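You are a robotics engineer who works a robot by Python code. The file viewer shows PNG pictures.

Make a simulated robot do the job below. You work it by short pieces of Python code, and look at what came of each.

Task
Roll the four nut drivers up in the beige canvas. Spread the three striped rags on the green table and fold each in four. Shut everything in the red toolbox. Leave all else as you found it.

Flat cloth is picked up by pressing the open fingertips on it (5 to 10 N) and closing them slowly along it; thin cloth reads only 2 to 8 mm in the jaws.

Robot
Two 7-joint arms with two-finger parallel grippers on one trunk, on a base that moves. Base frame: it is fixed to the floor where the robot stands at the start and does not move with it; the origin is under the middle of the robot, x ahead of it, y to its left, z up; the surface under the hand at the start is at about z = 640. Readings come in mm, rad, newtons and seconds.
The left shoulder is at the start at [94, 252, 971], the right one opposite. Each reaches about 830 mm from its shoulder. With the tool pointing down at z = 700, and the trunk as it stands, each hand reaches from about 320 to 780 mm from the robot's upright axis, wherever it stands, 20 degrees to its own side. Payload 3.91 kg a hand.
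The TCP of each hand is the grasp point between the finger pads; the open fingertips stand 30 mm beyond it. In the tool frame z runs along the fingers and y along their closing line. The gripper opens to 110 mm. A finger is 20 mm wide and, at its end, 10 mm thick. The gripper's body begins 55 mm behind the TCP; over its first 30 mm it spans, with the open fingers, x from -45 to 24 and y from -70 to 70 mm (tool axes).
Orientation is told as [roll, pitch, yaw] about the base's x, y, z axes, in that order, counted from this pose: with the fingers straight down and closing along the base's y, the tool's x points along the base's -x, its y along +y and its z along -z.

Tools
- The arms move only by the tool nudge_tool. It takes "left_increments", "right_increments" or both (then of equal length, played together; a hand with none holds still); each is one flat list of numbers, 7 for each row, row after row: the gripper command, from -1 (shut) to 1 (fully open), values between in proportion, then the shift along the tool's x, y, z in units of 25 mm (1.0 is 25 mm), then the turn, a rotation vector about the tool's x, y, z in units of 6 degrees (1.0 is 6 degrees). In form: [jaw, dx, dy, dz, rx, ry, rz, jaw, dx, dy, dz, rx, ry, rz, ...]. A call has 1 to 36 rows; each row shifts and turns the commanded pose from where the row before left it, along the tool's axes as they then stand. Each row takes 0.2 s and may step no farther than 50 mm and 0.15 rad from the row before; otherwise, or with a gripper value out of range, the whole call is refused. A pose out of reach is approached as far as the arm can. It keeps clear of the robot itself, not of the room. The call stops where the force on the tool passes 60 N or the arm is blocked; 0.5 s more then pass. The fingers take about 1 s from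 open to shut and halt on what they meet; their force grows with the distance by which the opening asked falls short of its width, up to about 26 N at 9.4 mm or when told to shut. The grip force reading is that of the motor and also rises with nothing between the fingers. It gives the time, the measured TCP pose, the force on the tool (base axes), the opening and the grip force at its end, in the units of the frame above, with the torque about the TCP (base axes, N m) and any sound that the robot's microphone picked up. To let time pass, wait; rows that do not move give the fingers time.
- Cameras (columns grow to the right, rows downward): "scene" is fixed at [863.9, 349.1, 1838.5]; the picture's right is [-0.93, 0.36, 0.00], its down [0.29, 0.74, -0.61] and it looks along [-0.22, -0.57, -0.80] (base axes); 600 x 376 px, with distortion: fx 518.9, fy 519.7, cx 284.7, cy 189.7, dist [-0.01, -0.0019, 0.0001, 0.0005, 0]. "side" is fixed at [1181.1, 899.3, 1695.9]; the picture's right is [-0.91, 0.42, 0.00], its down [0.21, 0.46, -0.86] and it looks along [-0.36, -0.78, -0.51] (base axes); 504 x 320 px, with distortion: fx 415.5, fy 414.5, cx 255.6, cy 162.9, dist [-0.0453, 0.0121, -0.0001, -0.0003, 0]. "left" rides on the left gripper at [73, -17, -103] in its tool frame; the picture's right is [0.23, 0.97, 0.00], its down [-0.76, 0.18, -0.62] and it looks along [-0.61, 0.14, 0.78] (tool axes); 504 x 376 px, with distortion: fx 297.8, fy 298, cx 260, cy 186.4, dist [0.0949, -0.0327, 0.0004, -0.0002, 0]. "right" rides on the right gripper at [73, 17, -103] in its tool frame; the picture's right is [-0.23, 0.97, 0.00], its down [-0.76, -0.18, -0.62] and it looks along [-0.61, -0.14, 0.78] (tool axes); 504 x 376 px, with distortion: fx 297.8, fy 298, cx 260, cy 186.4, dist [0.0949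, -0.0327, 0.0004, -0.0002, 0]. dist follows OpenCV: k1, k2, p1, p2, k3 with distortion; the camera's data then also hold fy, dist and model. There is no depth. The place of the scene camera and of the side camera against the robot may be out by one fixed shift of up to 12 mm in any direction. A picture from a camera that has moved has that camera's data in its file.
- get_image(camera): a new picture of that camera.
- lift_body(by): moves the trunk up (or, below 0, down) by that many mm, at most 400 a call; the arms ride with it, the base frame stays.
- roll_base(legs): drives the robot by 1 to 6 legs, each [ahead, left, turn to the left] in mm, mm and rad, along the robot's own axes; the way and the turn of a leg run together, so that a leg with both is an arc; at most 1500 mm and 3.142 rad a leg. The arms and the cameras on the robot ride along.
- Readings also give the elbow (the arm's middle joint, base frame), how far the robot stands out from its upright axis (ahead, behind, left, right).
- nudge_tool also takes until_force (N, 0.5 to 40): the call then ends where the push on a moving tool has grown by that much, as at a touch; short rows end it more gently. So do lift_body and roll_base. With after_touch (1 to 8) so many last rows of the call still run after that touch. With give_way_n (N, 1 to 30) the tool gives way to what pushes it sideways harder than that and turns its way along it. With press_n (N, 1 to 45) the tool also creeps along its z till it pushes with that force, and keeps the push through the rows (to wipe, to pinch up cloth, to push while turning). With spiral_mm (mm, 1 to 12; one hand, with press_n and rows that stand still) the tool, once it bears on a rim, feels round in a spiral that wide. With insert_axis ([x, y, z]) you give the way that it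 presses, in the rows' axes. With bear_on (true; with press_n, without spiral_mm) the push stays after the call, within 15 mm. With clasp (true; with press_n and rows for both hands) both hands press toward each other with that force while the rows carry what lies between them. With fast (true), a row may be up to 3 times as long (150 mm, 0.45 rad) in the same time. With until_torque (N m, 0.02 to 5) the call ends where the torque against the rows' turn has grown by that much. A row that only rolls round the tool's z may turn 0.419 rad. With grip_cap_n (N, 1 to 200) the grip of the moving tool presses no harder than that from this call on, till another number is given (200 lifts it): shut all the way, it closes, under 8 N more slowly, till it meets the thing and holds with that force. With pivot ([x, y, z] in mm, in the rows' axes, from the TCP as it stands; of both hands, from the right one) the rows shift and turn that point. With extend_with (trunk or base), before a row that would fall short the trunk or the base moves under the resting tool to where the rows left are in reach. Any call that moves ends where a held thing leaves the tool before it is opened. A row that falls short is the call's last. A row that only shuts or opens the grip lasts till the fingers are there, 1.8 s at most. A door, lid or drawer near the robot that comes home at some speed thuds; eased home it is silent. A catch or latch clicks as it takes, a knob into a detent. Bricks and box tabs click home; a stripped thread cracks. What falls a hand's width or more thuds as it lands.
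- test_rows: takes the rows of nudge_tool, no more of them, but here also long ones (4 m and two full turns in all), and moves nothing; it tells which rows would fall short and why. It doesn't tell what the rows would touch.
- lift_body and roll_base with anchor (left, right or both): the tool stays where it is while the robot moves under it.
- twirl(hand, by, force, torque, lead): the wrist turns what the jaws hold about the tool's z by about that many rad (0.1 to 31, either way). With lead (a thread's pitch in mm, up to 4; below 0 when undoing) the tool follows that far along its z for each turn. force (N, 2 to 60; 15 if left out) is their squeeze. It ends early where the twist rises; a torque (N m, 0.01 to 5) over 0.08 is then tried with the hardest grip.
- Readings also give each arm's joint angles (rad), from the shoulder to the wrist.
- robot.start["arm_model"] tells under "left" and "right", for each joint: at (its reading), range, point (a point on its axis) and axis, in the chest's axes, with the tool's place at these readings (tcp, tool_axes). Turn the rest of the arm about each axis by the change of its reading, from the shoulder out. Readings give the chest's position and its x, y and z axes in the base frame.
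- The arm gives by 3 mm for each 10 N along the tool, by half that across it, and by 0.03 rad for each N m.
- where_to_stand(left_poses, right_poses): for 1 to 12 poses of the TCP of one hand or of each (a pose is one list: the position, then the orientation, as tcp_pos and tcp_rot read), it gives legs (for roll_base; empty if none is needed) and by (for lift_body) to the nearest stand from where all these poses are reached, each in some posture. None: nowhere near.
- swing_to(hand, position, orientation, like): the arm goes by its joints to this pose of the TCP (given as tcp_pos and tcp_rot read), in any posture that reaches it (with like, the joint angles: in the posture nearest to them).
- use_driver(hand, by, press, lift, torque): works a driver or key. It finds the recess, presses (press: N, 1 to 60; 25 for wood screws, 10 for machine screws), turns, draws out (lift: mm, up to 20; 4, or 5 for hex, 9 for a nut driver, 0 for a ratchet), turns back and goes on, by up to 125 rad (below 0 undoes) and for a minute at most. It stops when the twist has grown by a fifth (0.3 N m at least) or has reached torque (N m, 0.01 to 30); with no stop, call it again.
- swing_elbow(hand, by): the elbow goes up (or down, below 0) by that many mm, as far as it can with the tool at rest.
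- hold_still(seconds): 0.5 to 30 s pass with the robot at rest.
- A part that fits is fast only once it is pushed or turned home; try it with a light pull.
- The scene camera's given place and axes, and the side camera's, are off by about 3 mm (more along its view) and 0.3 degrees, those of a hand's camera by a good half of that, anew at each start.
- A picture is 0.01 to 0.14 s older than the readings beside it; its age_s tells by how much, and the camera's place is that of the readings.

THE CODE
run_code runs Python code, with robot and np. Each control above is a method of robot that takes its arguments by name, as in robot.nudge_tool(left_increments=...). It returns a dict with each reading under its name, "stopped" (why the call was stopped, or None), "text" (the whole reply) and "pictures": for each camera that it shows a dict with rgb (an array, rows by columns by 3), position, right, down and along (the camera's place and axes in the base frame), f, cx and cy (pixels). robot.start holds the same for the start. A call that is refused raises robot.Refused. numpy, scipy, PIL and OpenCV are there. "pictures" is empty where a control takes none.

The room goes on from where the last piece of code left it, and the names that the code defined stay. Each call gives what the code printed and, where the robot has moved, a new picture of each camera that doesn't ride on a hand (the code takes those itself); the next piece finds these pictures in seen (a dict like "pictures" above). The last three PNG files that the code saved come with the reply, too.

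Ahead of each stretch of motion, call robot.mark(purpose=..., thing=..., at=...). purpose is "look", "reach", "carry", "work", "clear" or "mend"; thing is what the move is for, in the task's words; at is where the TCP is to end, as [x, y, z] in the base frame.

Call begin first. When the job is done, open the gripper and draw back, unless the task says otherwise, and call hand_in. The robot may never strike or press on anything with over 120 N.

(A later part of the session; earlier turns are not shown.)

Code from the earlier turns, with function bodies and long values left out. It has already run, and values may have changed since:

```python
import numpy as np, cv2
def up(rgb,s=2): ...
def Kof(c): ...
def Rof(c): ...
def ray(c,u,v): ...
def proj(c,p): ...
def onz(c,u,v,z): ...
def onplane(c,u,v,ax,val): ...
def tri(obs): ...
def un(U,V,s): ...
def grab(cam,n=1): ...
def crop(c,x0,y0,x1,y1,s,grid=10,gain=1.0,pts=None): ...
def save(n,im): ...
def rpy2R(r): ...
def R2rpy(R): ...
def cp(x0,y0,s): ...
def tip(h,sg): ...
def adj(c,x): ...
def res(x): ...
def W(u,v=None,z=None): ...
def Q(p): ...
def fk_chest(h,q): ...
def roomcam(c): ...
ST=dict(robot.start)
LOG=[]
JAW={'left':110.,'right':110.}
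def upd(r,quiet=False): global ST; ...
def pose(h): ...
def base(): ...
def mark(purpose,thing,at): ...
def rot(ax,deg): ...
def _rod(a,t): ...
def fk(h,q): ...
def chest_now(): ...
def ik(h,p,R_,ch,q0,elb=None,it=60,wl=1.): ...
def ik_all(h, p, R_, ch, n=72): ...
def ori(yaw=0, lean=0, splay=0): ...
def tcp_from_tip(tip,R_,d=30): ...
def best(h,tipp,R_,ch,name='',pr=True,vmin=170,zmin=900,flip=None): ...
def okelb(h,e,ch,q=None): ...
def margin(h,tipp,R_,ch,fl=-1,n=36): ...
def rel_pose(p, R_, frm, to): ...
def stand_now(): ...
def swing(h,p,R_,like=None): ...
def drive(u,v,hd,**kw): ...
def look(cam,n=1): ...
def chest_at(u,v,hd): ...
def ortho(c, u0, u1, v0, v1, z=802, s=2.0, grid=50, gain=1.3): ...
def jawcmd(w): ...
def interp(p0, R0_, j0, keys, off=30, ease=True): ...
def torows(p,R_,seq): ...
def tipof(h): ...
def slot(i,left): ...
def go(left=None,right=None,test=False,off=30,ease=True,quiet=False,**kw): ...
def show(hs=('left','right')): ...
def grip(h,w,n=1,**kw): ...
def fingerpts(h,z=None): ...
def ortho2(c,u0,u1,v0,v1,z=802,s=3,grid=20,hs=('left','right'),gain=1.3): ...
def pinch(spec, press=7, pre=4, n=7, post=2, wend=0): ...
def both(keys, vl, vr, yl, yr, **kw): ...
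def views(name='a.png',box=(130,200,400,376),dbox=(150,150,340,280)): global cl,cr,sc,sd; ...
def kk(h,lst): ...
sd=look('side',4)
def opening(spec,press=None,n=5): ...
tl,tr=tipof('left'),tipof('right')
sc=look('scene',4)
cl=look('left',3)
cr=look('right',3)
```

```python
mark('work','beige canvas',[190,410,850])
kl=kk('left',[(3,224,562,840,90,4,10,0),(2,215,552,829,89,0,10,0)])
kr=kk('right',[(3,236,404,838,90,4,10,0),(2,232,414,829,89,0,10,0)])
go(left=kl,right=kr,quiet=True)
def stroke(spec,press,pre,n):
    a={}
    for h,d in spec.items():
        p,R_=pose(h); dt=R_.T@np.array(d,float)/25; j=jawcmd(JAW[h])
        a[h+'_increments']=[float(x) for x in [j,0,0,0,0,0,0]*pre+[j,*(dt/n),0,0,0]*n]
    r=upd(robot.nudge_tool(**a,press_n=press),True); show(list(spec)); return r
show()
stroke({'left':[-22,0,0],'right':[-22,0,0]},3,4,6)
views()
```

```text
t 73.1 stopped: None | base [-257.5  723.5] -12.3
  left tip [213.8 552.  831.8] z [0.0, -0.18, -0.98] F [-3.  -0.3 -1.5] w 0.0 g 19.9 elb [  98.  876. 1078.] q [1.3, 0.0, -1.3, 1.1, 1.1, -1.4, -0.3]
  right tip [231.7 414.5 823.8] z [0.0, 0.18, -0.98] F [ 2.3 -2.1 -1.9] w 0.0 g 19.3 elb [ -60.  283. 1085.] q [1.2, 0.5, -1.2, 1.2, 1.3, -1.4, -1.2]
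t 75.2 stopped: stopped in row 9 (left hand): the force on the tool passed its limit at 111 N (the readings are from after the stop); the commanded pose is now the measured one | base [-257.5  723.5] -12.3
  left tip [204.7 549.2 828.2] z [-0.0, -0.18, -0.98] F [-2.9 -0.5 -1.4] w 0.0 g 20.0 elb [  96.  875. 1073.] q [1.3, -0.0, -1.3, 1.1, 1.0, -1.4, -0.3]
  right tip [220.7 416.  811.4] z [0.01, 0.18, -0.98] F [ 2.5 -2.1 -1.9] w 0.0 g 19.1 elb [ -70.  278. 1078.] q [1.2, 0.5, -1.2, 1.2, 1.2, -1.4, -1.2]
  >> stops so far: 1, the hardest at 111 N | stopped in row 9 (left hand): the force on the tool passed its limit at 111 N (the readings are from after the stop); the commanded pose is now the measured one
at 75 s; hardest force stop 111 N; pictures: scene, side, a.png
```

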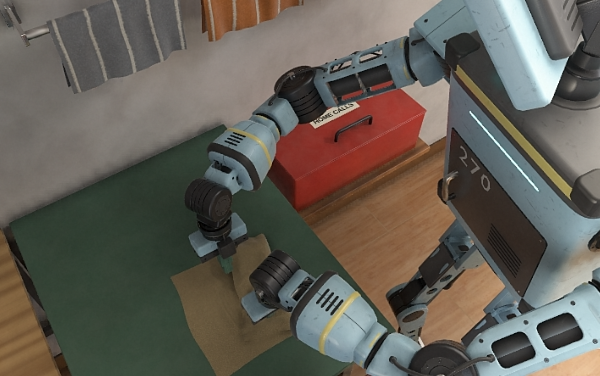

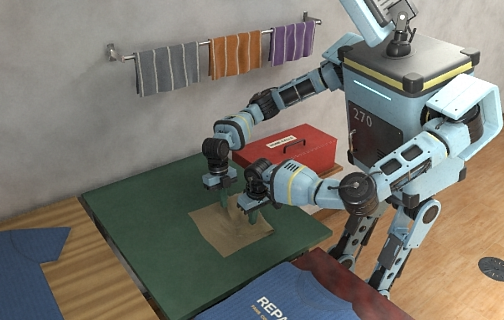

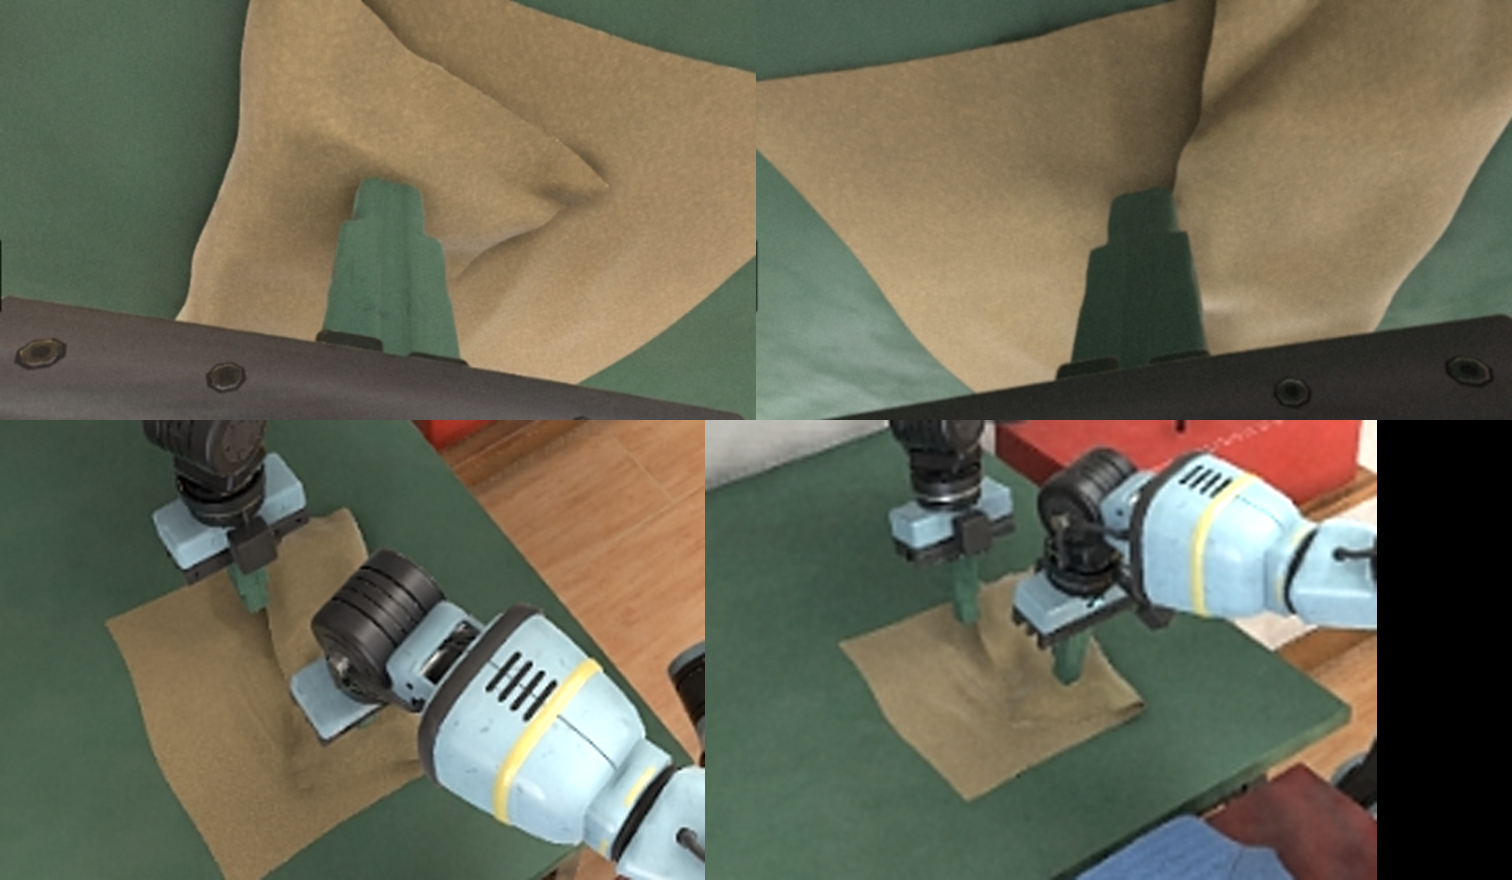

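```python
print(LOG[-1]['text'])
sd=look('side',4); sc=look('scene',4)
save('a.png',np.hstack([crop(sd,180,175,285,262,8,grid=0,gain=1.5),cv2.resize(ortho(sc,80,380,330,660,802,2.5,20,1.6),(765,696))]))
```

```text
time_s: 75.2
left_tcp_pos: [736.8, -83.3, 857.7]
left_tcp_rot: [-0.004, -0.176, -1.327]
left_wrist_force: [-2.7, -1.1, -1.4]
left_torque: [0.1, -0.37, 0.05]
left_grip_width: 0.0
left_grip_force: 20.0
left_joint angles: [1.265, -0.002, -1.339, 1.126, 1.042, -1.361, -0.267]
left_elbow: [558.8, 205.0, 1073.2]
right_tcp_pos: [784.2, -220.0, 840.9]
right_tcp_rot: [-0.007, -0.178, 1.78]
right_wrist_force: [2.9, -1.5, -1.9]
right_torque: [0.25, 0.39, 0.06]
right_grip_width: 0.0
right_grip_force: 19.1
right_joint angles: [1.208, 0.531, -1.192, 1.232, 1.241, -1.374, -1.162]
right_elbow: [531.0, -414.2, 1078.0]
left joints allow a turn about the tool's z of: [2.793, -3.491]
right joints allow a turn about the tool's z of: [4.887, -1.745]
trunk travel left (down, up): [-490.0, 25.0]
robot x, y, heading: [248.5, -21.7, 0.011]
stands out: [600.0, 280.0, 310.0, 480.0]
chest position: [252.0, -20.1, 1241.4]
chest axes: [[0.9739, 0.0094, -0.2268], [-0.0097, 1.0, 0.0], [0.2268, 0.0022, 0.9739]]
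stops so far: 1, the hardest at 111 N
stopped in row 9 (left hand): the force on the tool passed its limit at 111 N (the readings are from after the stop); the commanded pose is now the measured one
at 75 s; pictures: a.png
```

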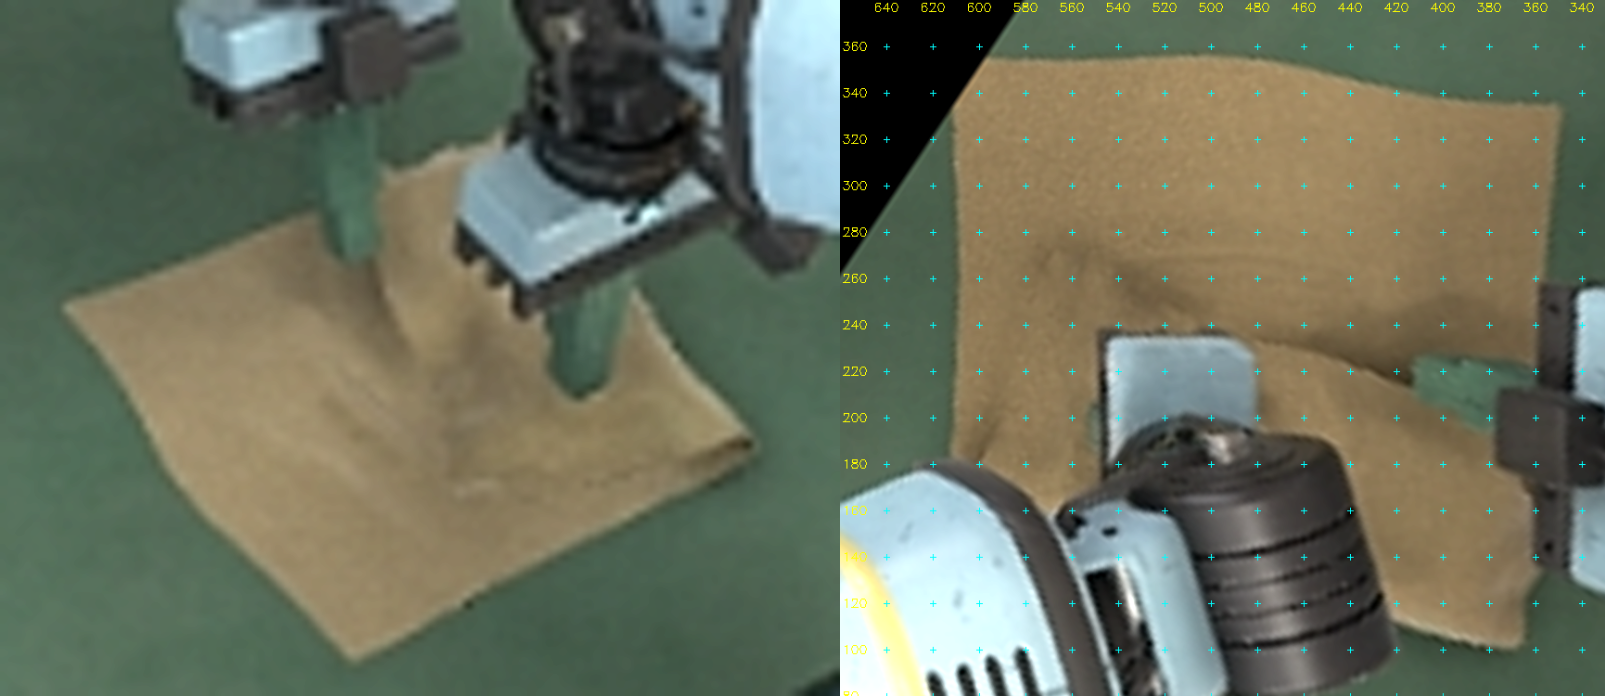

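```python
mark('mend','beige canvas',[150,290,865])
tl,tr=tipof('left'),tipof('right')
go(left=[(2,tl+[0,8,30],ori(-89,0,13),10),(5,[180,665,842],ori(-89,0,30),70)],right=[(2,tr+[2,-8,35],ori(89,0,-13),10),(5,[160,315,836],ori(84,0,-26),70)])
views()
save('b.png',ortho(sc,60,380,320,660,804,3,20,1.8))
```

```text
t 77.0 stopped: None | base [-257.5  723.5] -12.3
  left tip [180.1 665.2 842.4] z [0.0, -0.5, -0.86] F [-1.9  0.4 -2. ] w 69.9 g 0.0 elb [  68. 1064. 1036.] q [1.0, 0.5, -1.2, 1.8, 1.1, -1.1, -0.3]
  right tip [159.7 314.7 835.8] z [-0.0, 0.44, -0.9] F [ 2.7 -2.2 -1.9] w 69.4 g 0.0 elb [-144.  214. 1086.] q [1.1, 0.8, -1.0, 1.2, 1.6, -1.4, -1.4]
  >> stops so far: 1, the hardest at 111 N
    left None tip [180.1 665.2 842.4] miss [0.  0.4 0.3] 0.4
    right None tip [159.7 314.7 835.8] miss [-0.2 -0.2 -0.2] 0.2
at 77 s; pictures: scene, side, a.png, b.png
```

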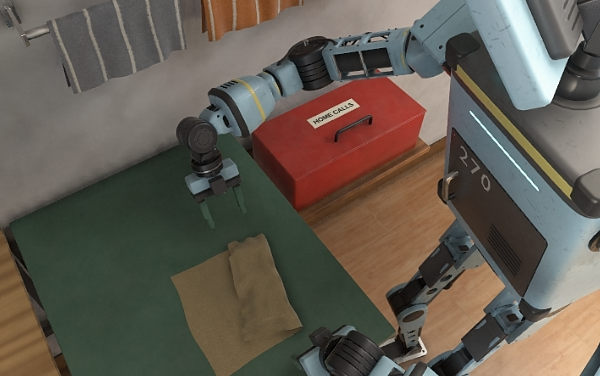

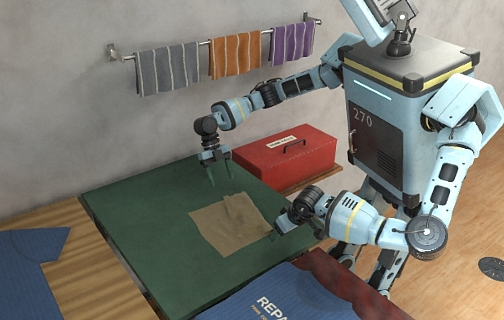

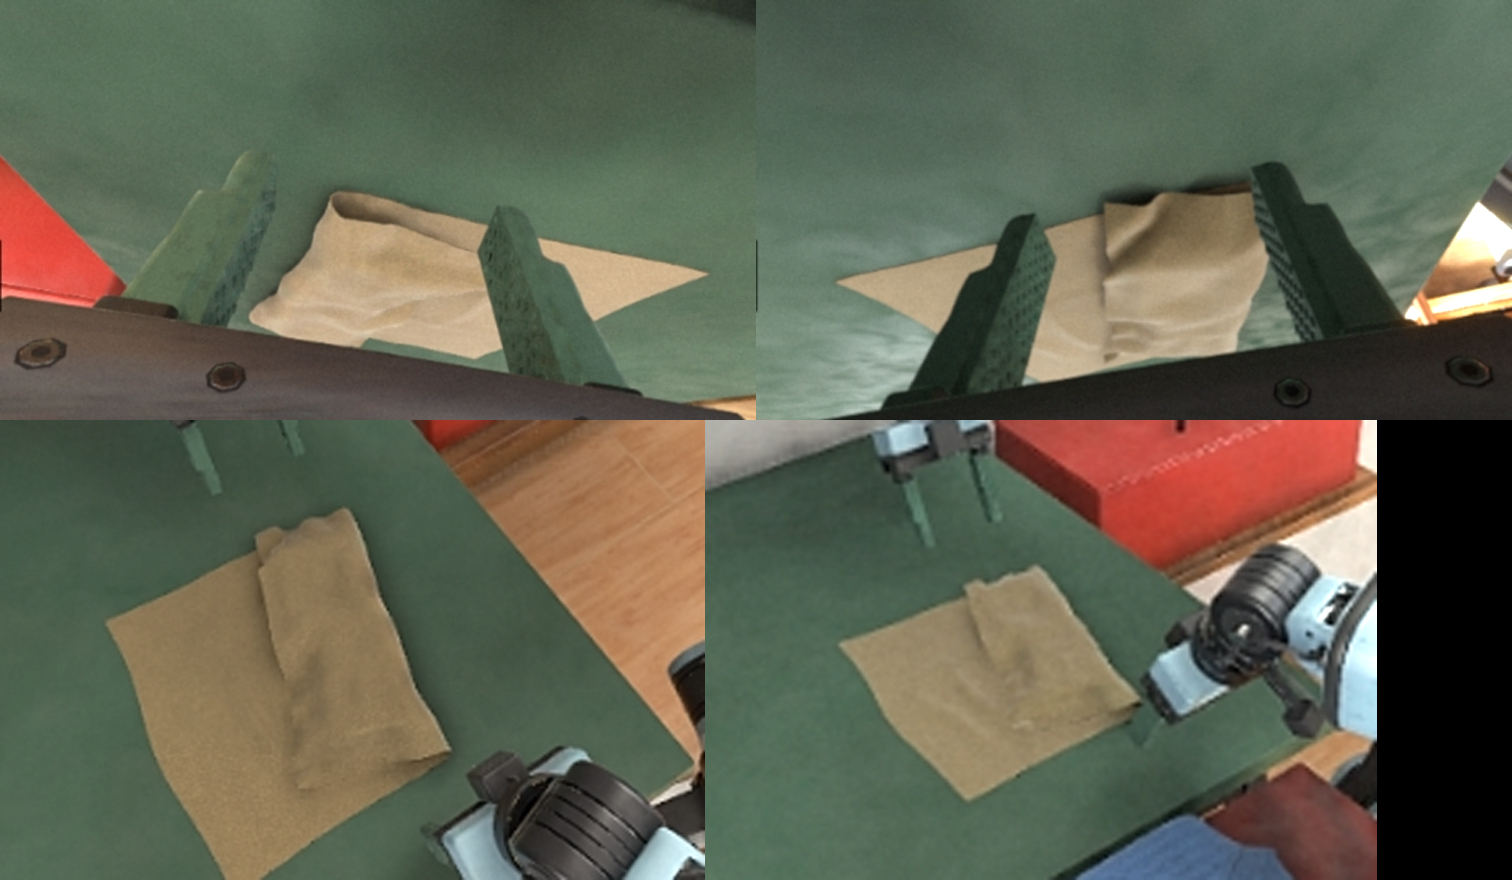

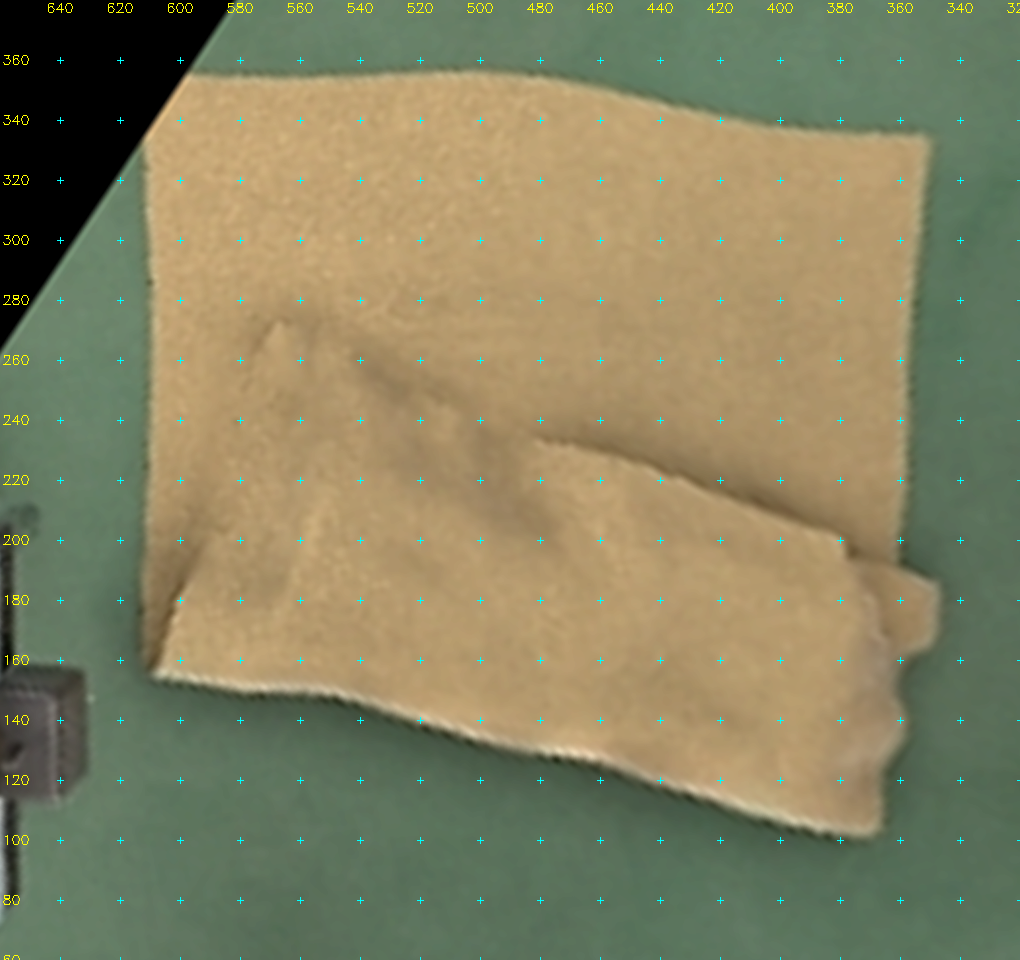

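```python
cl=look('left',4); cr=look('right',4); sd=look('side',5); sc=look('scene',5)
save('a.png',np.hstack([crop(cl,160,115,360,245,4,grid=20,gain=1.3),crop(cr,200,110,400,240,4,grid=20,gain=1.5)]))
g_=lambda im:np.clip((im.astype(float)-im.mean())*2.2+120,0,255).astype(np.uint8)
save('b.png',np.hstack([g_(crop(sc,205,225,310,350,6,grid=10)),cv2.resize(g_(crop(sd,205,183,280,243,12,grid=10)),(937,750))]))
```

```text
at 77 s; pictures: a.png, b.png
```

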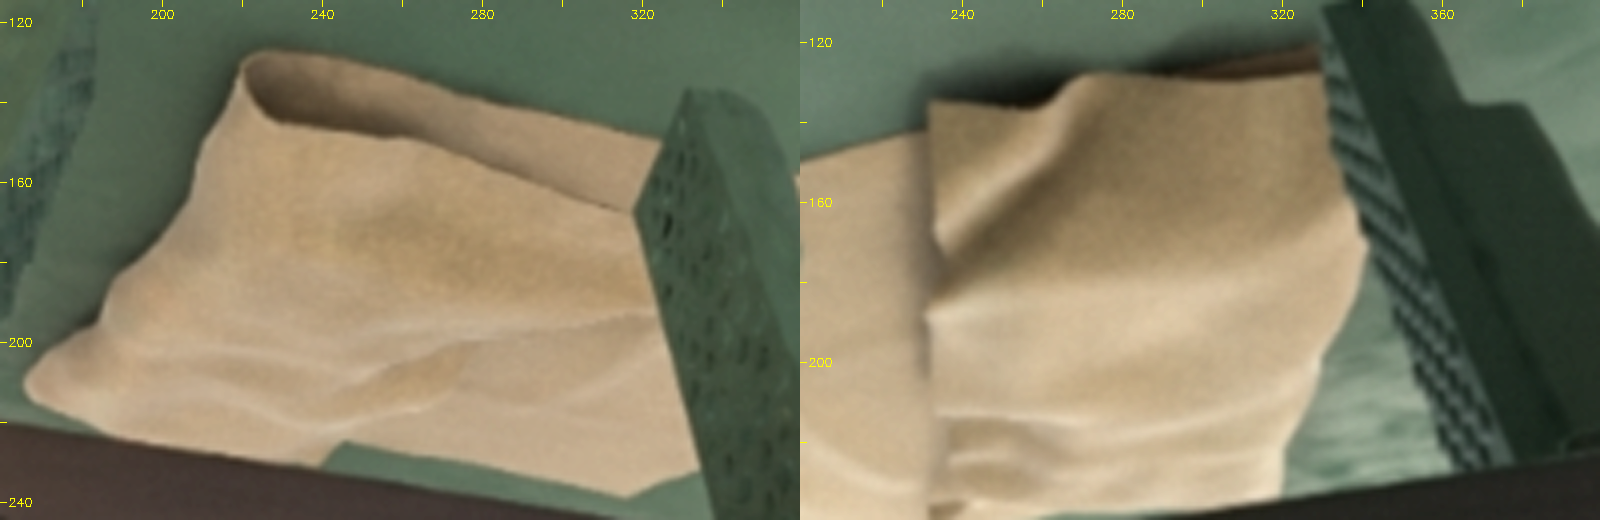

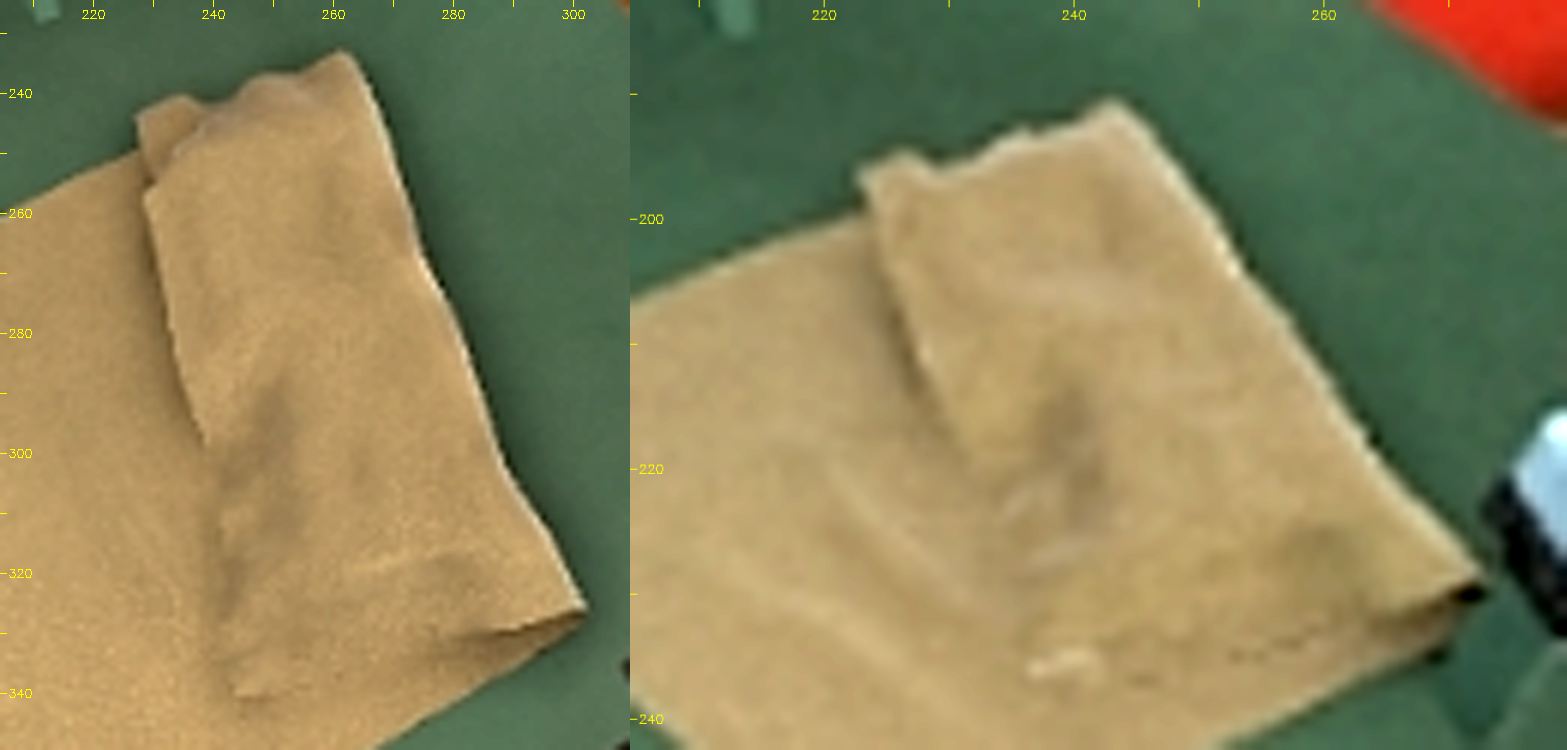

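```python
print(tri([(sc,227.2,244),(sd,223.2,196.3),(cr,232,134)]))
print(tri([(sc,228.2,257.5),(cr,231.5,188)]))
print(tri([(sc,243.5,341),(sd,236,236.5)]))
print(tri([(sc,302,326),(sd,273,229.5),(cl,220,134)]))
for uv in[(232,134),(258,136),(270,128),(300,129),(329,127)]: print(uv,[onz(cr,*uv,z).round(0).tolist() for z in(802,810)])
print('bottom edge',onz(cr,228,142,798),onz(cr,200,149,798),onz(cr,329,121,798))
print('left edge of flap',[onz(cl,*uv,806).round(0).tolist() for uv in[(230,145),(260,149),(290,158),(318,167)]],'bottom',[onz(cl,*uv,804).round(0).tolist() for uv in[(235,127),(280,140),(324,150)]])
```

```text
(array([183.5, 347.1, 804.6]), [2.2, 4.0, 2.3])
(array([204.8, 388.8, 819.4]), [0.1, 0.1])
(array([277.3, 571.4, 817.1]), [2.3, 2.3])
(array([159.4, 611.8, 813.4]), [1.7, 0.7, 1.0])
(232, 134) [[186.0, 348.0, 802.0], [183.0, 338.0, 810.0]]
(258, 136) [[171.0, 358.0, 802.0], [168.0, 348.0, 810.0]]
(270, 128) [[161.0, 354.0, 802.0], [159.0, 343.0, 810.0]]
(300, 129) [[142.0, 365.0, 802.0], [142.0, 354.0, 810.0]]
(329, 127) [[123.0, 373.0, 802.0], [123.0, 361.0, 810.0]]
bottom edge [193.4 360.1 798. ] [214.6 358.3 798. ] [121.5 371.8 798. ]
left edge of flap [[169.0, 586.0, 806.0], [193.0, 590.0, 806.0], [219.0, 586.0, 806.0], [245.0, 581.0, 806.0]] bottom [[170.0, 610.0, 804.0], [204.0, 606.0, 804.0], [240.0, 606.0, 804.0]]
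at 77 s; pictures: none, as the robot has not moved
```

```python
mark('mend','beige canvas',[171,350,850])
kl=[(5,[235,600,858],ori(-128,0,10),48),(3,[258,566,836],ori(-153,-3,2),46)]
kr=[(5,[166,338,832],ori(88,0,-10),48),(3,[170,349,822],ori(90,0,-3),42)]
go(left=kl,right=kr,test=True)
go(left=kl,right=kr)
cl=look('left',3); cr=look('right',3)
save('a.png',np.hstack([crop(cl,140,20,400,240,3,grid=20,gain=1.4),crop(cr,120,20,380,240,3,grid=20,gain=1.5)]))
save('b.png',np.hstack([ortho2(cl,200,320,500,630,807,5),ortho2(cr,110,230,300,430,800,5)]))
```

```text
10 rows: every row is in reach
t 79.5 stopped: None | base [-257.5  723.5] -12.3
  left tip [258.6 566.2 835.9] z [0.05, -0.03, -1.0] F [-4.9 -1.2 -2. ] w 44.8 g 0.1 elb [ 102.  838. 1114.] q [1.4, -0.1, -1.5, 0.8, 1.1, -1.4, -1.5]
  right tip [170.4 349.8 822.5] z [-0.0, 0.05, -1.0] F [ 2.3 -2.  -1.8] w 42.4 g 0.1 elb [-114.  231. 1089.] q [1.2, 0.7, -1.2, 1.5, 1.2, -1.4, -1.1]
  >> stops so far: 1, the hardest at 111 N
    left None tip [258.6 566.2 835.9] miss [ 0.7  0.1 -0.1] 0.4
    right None tip [170.4 349.8 822.5] miss [0.4 0.8 0.5] 0.3
at 79 s; pictures: scene, side, a.png, b.png
```

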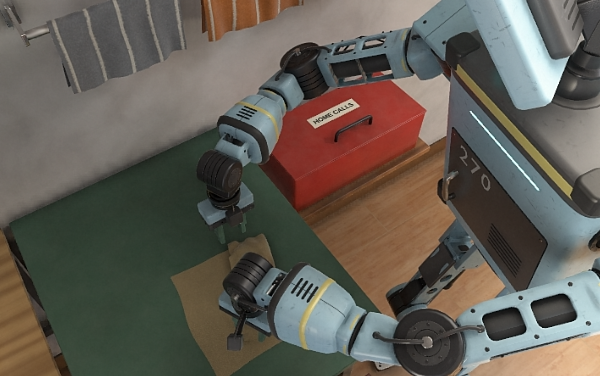

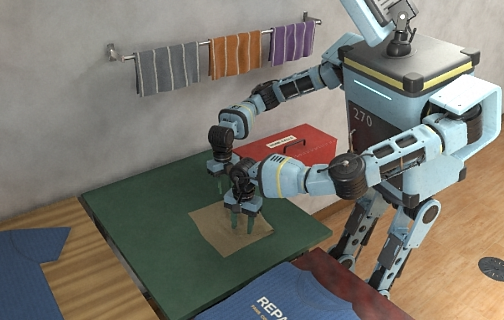

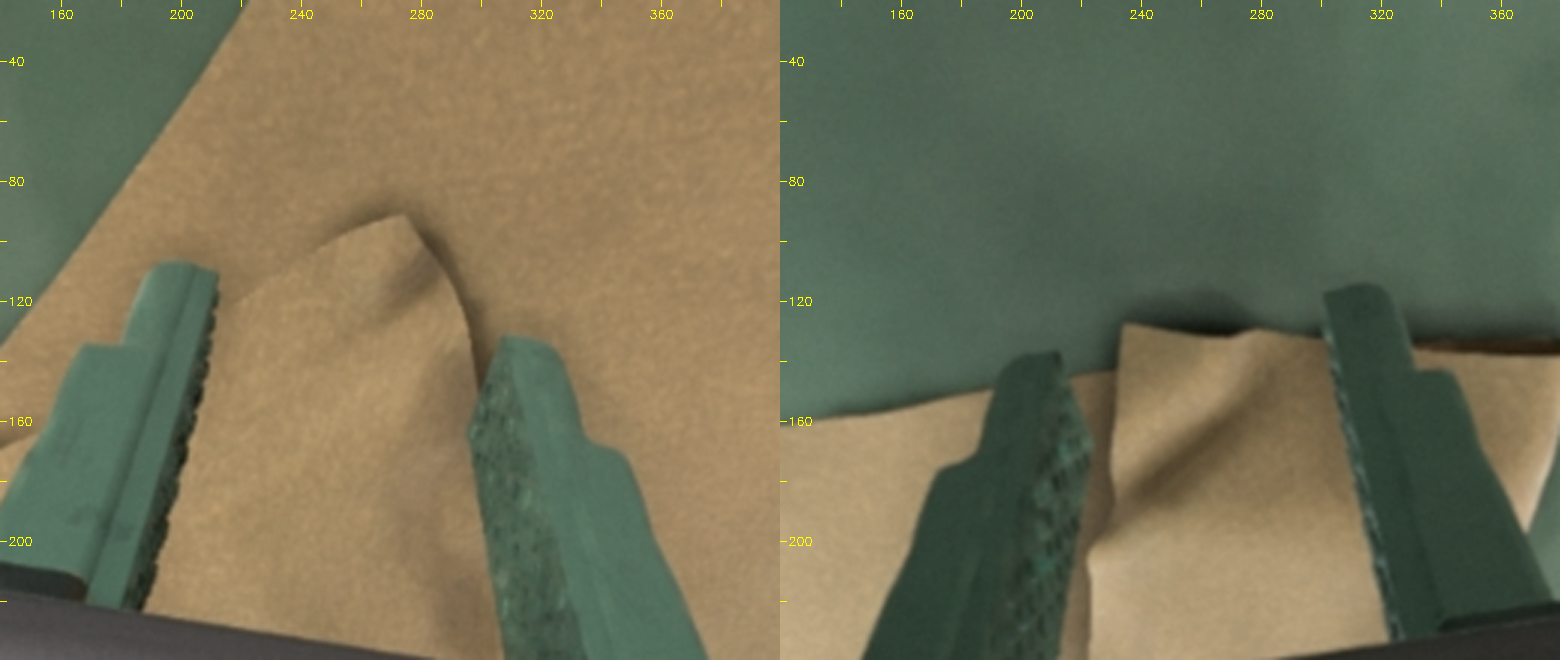

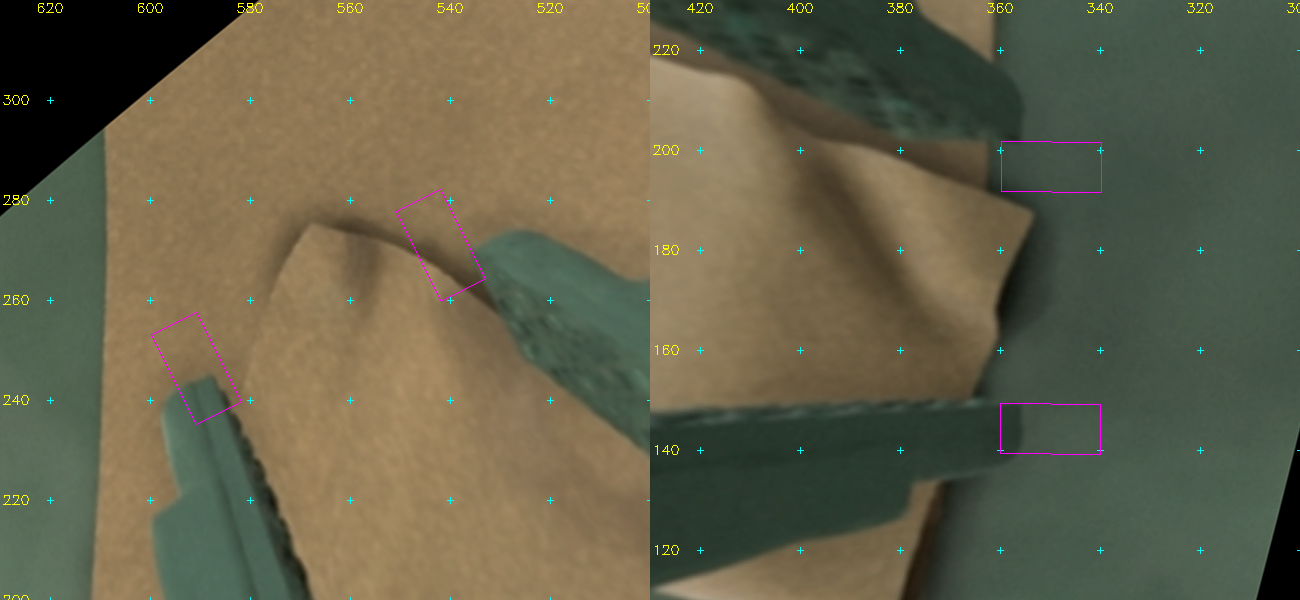

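```python
RL=ori(-153); RR=ori(90)
go(left=[(3,[263,562,810],RL,38),(2,[263,562,806.5],RL,38)],right=[(3,[176,356,803],RR,40),(2,[176,356,798.7],RR,40)])
cl=look('left',2); cr=look('right',2)
save('a.png',np.hstack([crop(cl,140,20,400,240,3,grid=20,gain=1.4),crop(cr,120,20,380,240,3,grid=20,gain=1.5)]))
```

```text
t 80.9 stopped: None | base [-257.5  723.5] -12.3
  left tip [262.2 562.  806.1] z [0.0, -0.0, -1.0] F [-5.2 -1.2 -1.4] w 37.4 g 0.0 elb [  76.  793. 1113.] q [1.4, -0.3, -1.4, 0.5, 1.2, -1.3, -1.7]
  right tip [176.1 356.2 798.6] z [0.0, 0.0, -1.0] F [ 2.4 -1.8 -1.8] w 39.4 g 0.0 elb [-106.  244. 1079.] q [1.2, 0.7, -1.2, 1.4, 1.1, -1.4, -1.1]
  >> stops so far: 1, the hardest at 111 N
    left None tip [262.2 562.  806.1] miss [-0.9 -0.  -0.4] 0.2
    right None tip [176.1 356.2 798.6] miss [-0.1  0.1 -0.1] 0.4
at 81 s; pictures: scene, side, a.png
```

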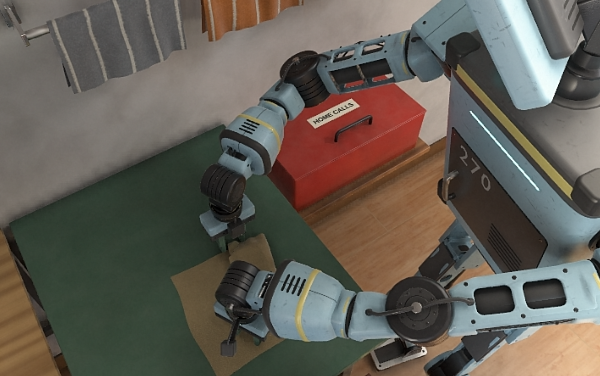

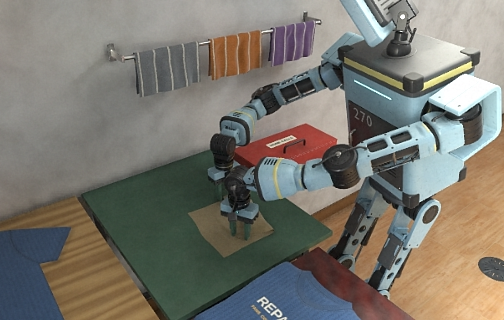

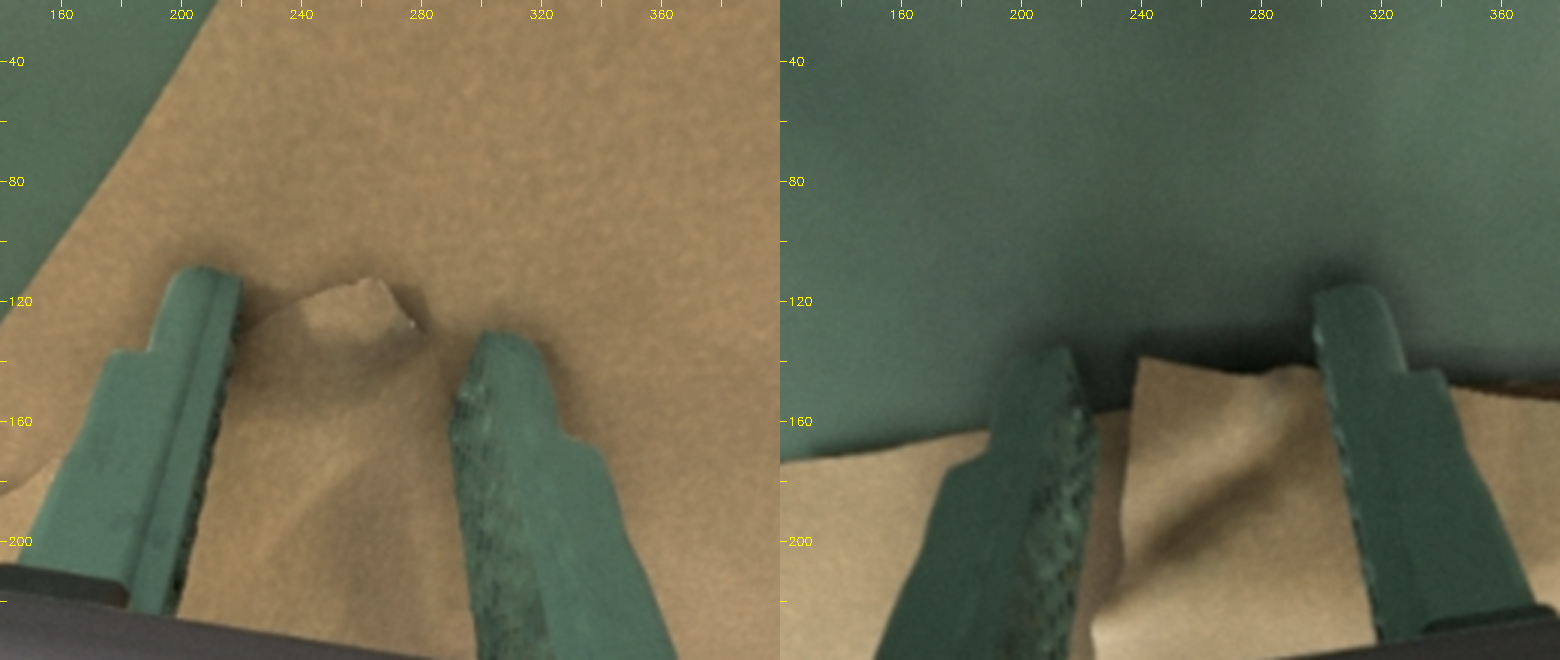

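```python
go(left=[(1,[263,562,806.3],RL,34),(6,None,RL,0),(2,None,RL,0)],right=[(1,[175,360.5,798.7],RR,36),(6,None,RR,0),(2,None,RR,0)],ease=False)
cl=look('left',2); cr=look('right',2)
save('a.png',np.hstack([crop(cl,140,20,400,240,3,grid=20,gain=1.4),crop(cr,120,20,380,240,3,grid=20,gain=1.5)]))
```

```text
t 107.0 stopped: None | base [-257.5  723.5] -12.3
  left tip [263.  561.5 806.3] z [-0.0, -0.01, -1.0] F [-5.1 -1.4 -1.6] w 1.9 g 26.1 elb [  76.  791. 1114.] q [1.4, -0.3, -1.4, 0.5, 1.2, -1.3, -1.7]
  right tip [174.9 359.8 798.4] z [-0.01, 0.0, -1.0] F [ 2.3 -1.8 -1.9] w 2.2 g 13.2 elb [-104.  246. 1078.] q [1.2, 0.7, -1.2, 1.4, 1.1, -1.4, -1.1]
  >> stops so far: 1, the hardest at 111 N
    left None tip [263.  561.5 806.3] miss [ 0.1 -0.2 -0. ] 0.6
    right None tip [174.9 359.8 798.4] miss [ 0.1 -0.7 -0.3] 0.5
at 107 s; pictures: scene, side, a.png
```

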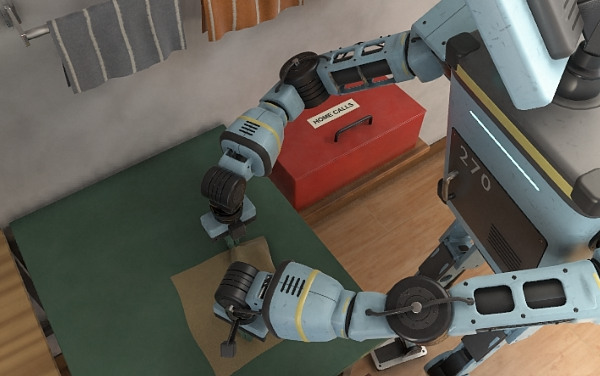

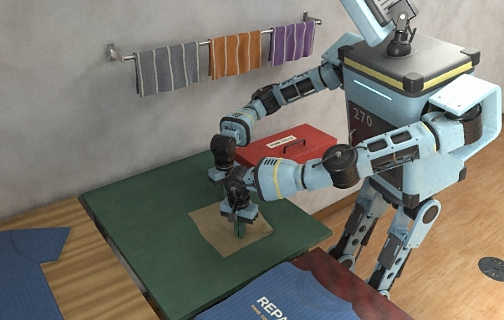

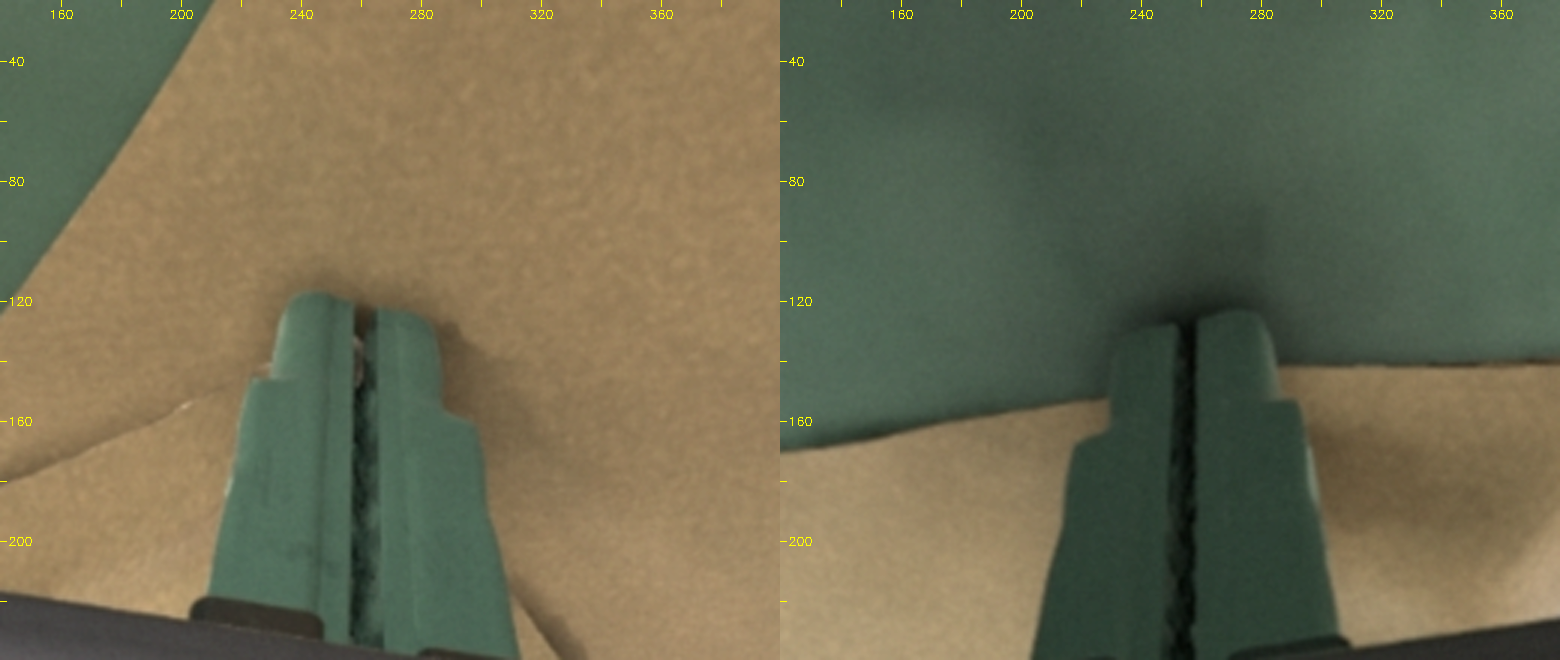

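```python
mark('mend','beige canvas',[95,372,892])
go(left=[(3,[242,572,852],ori(-148),0),(5,[140,604,902],ori(-135),0)],right=[(3,[160,363,832],ori(92),0),(5,[95,373,860],ori(100),0)])
views()
save('b.png',np.hstack([ortho(sc,40,300,330,640,812,2.5,20,1.6),ortho(sd,40,300,330,640,812,2.5,20,1.6)]))
```

```text
t 109.0 stopped: None | base [-257.5  723.5] -12.3
  left tip [138.6 602.7 902.7] z [-0.0, -0.0, -1.0] F [-5.5 -6.5 -2.2] w 1.9 g 25.8 elb [ 125.  912. 1114.] q [1.4, 0.1, -1.4, 1.6, 1.2, -1.6, -0.7]
  right tip [ 94.7 375.4 860.4] z [0.0, 0.01, -1.0] F [ 3.5  3.3 -1.5] w 2.2 g 13.7 elb [-158.  197. 1104.] q [1.1, 0.9, -1.2, 1.9, 1.1, -1.5, -1.0]
  >> stops so far: 1, the hardest at 111 N
    left None tip [138.6 602.7 902.7] miss [-1.3 -1.2  0.7] 0.2
    right None tip [ 94.7 375.4 860.4] miss [-0.4  2.1  0.4] 0.6
at 109 s; pictures: scene, side, a.png, b.png
```

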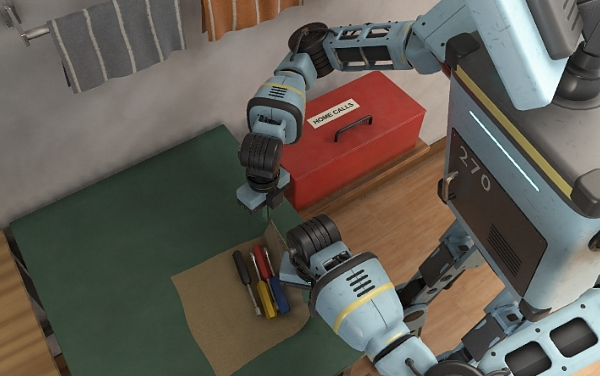

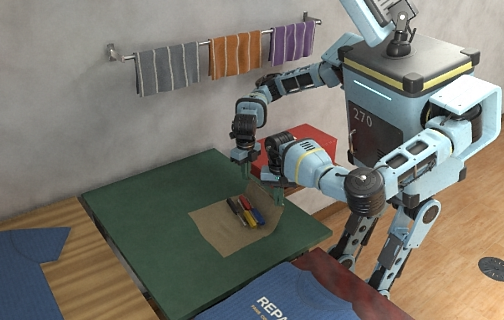

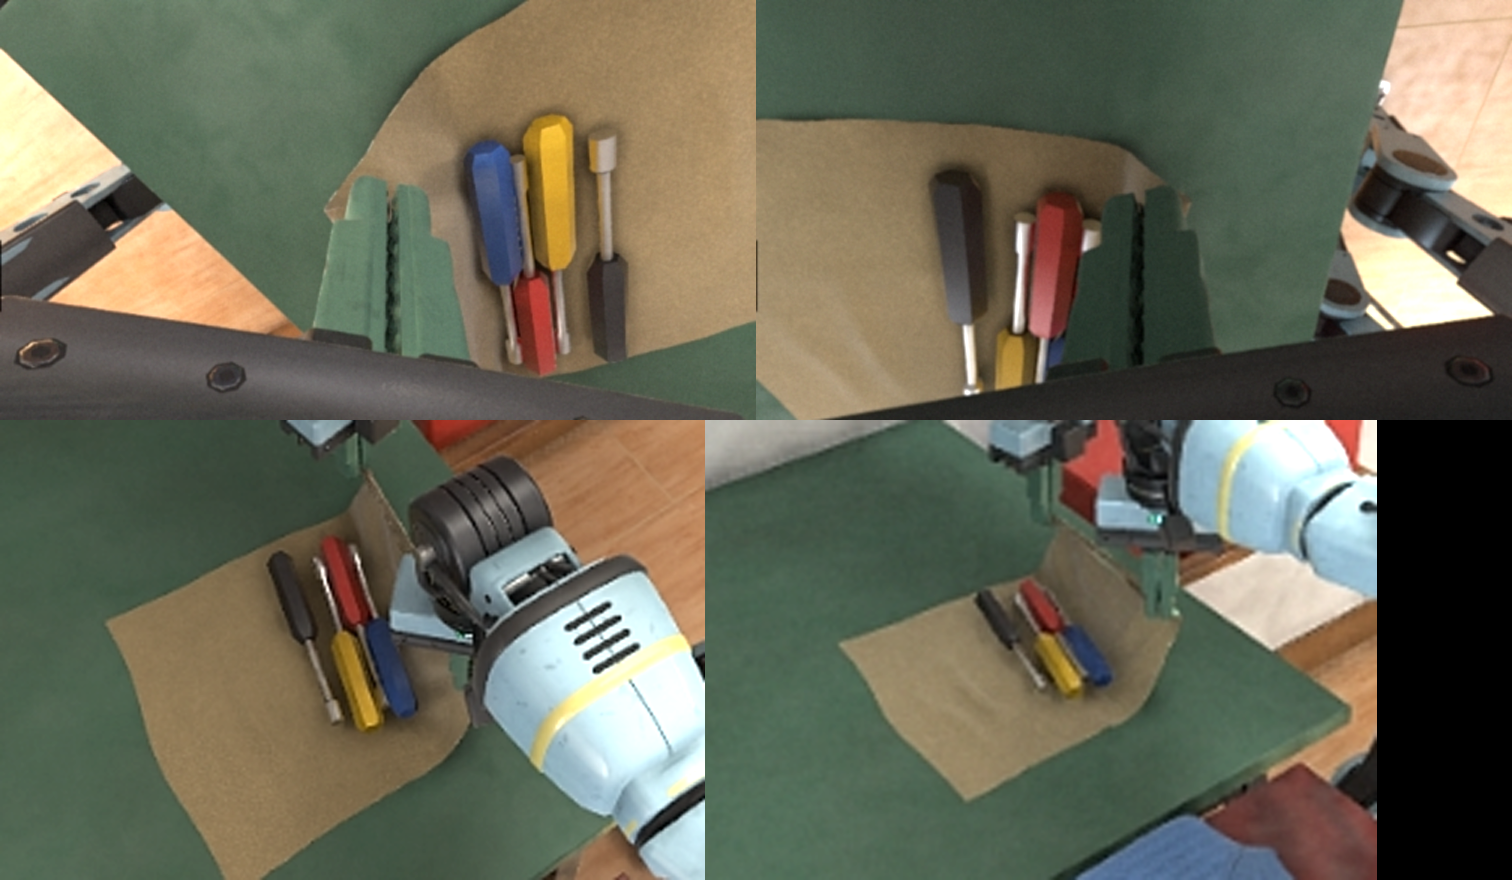

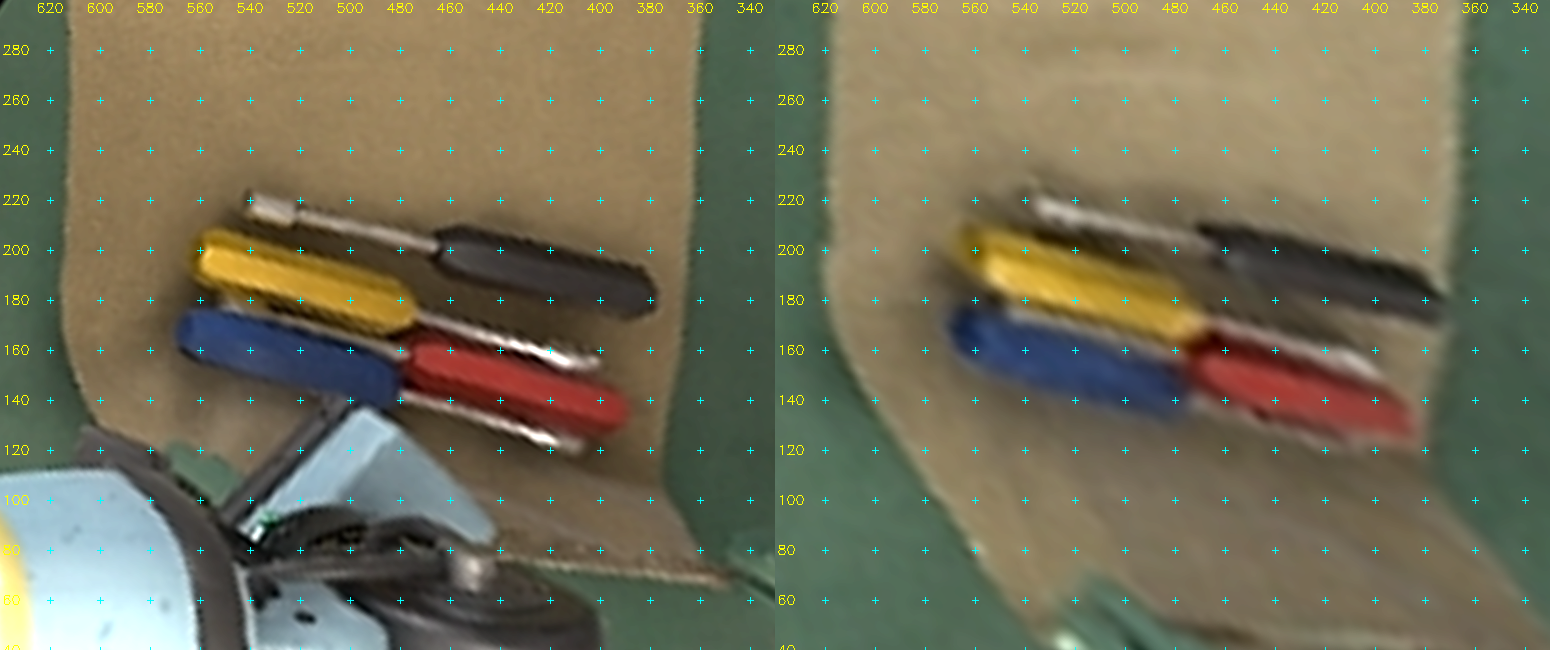

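```python
cr=look('right',2); cl=look('left',2)
save('a.png',np.hstack([ortho2(cl,100,260,470,640,815,4),ortho2(cr,100,260,340,510,807,4)]))
print([onz(cr,*uv,797).round(0).tolist() for uv in[(60,80),(140,84),(200,90),(245,98)]])
```

```text
[[223.0, 364.0, 797.0], [174.0, 368.0, 797.0], [136.0, 374.0, 797.0], [106.0, 380.0, 797.0]]
at 109 s; pictures: a.png
```

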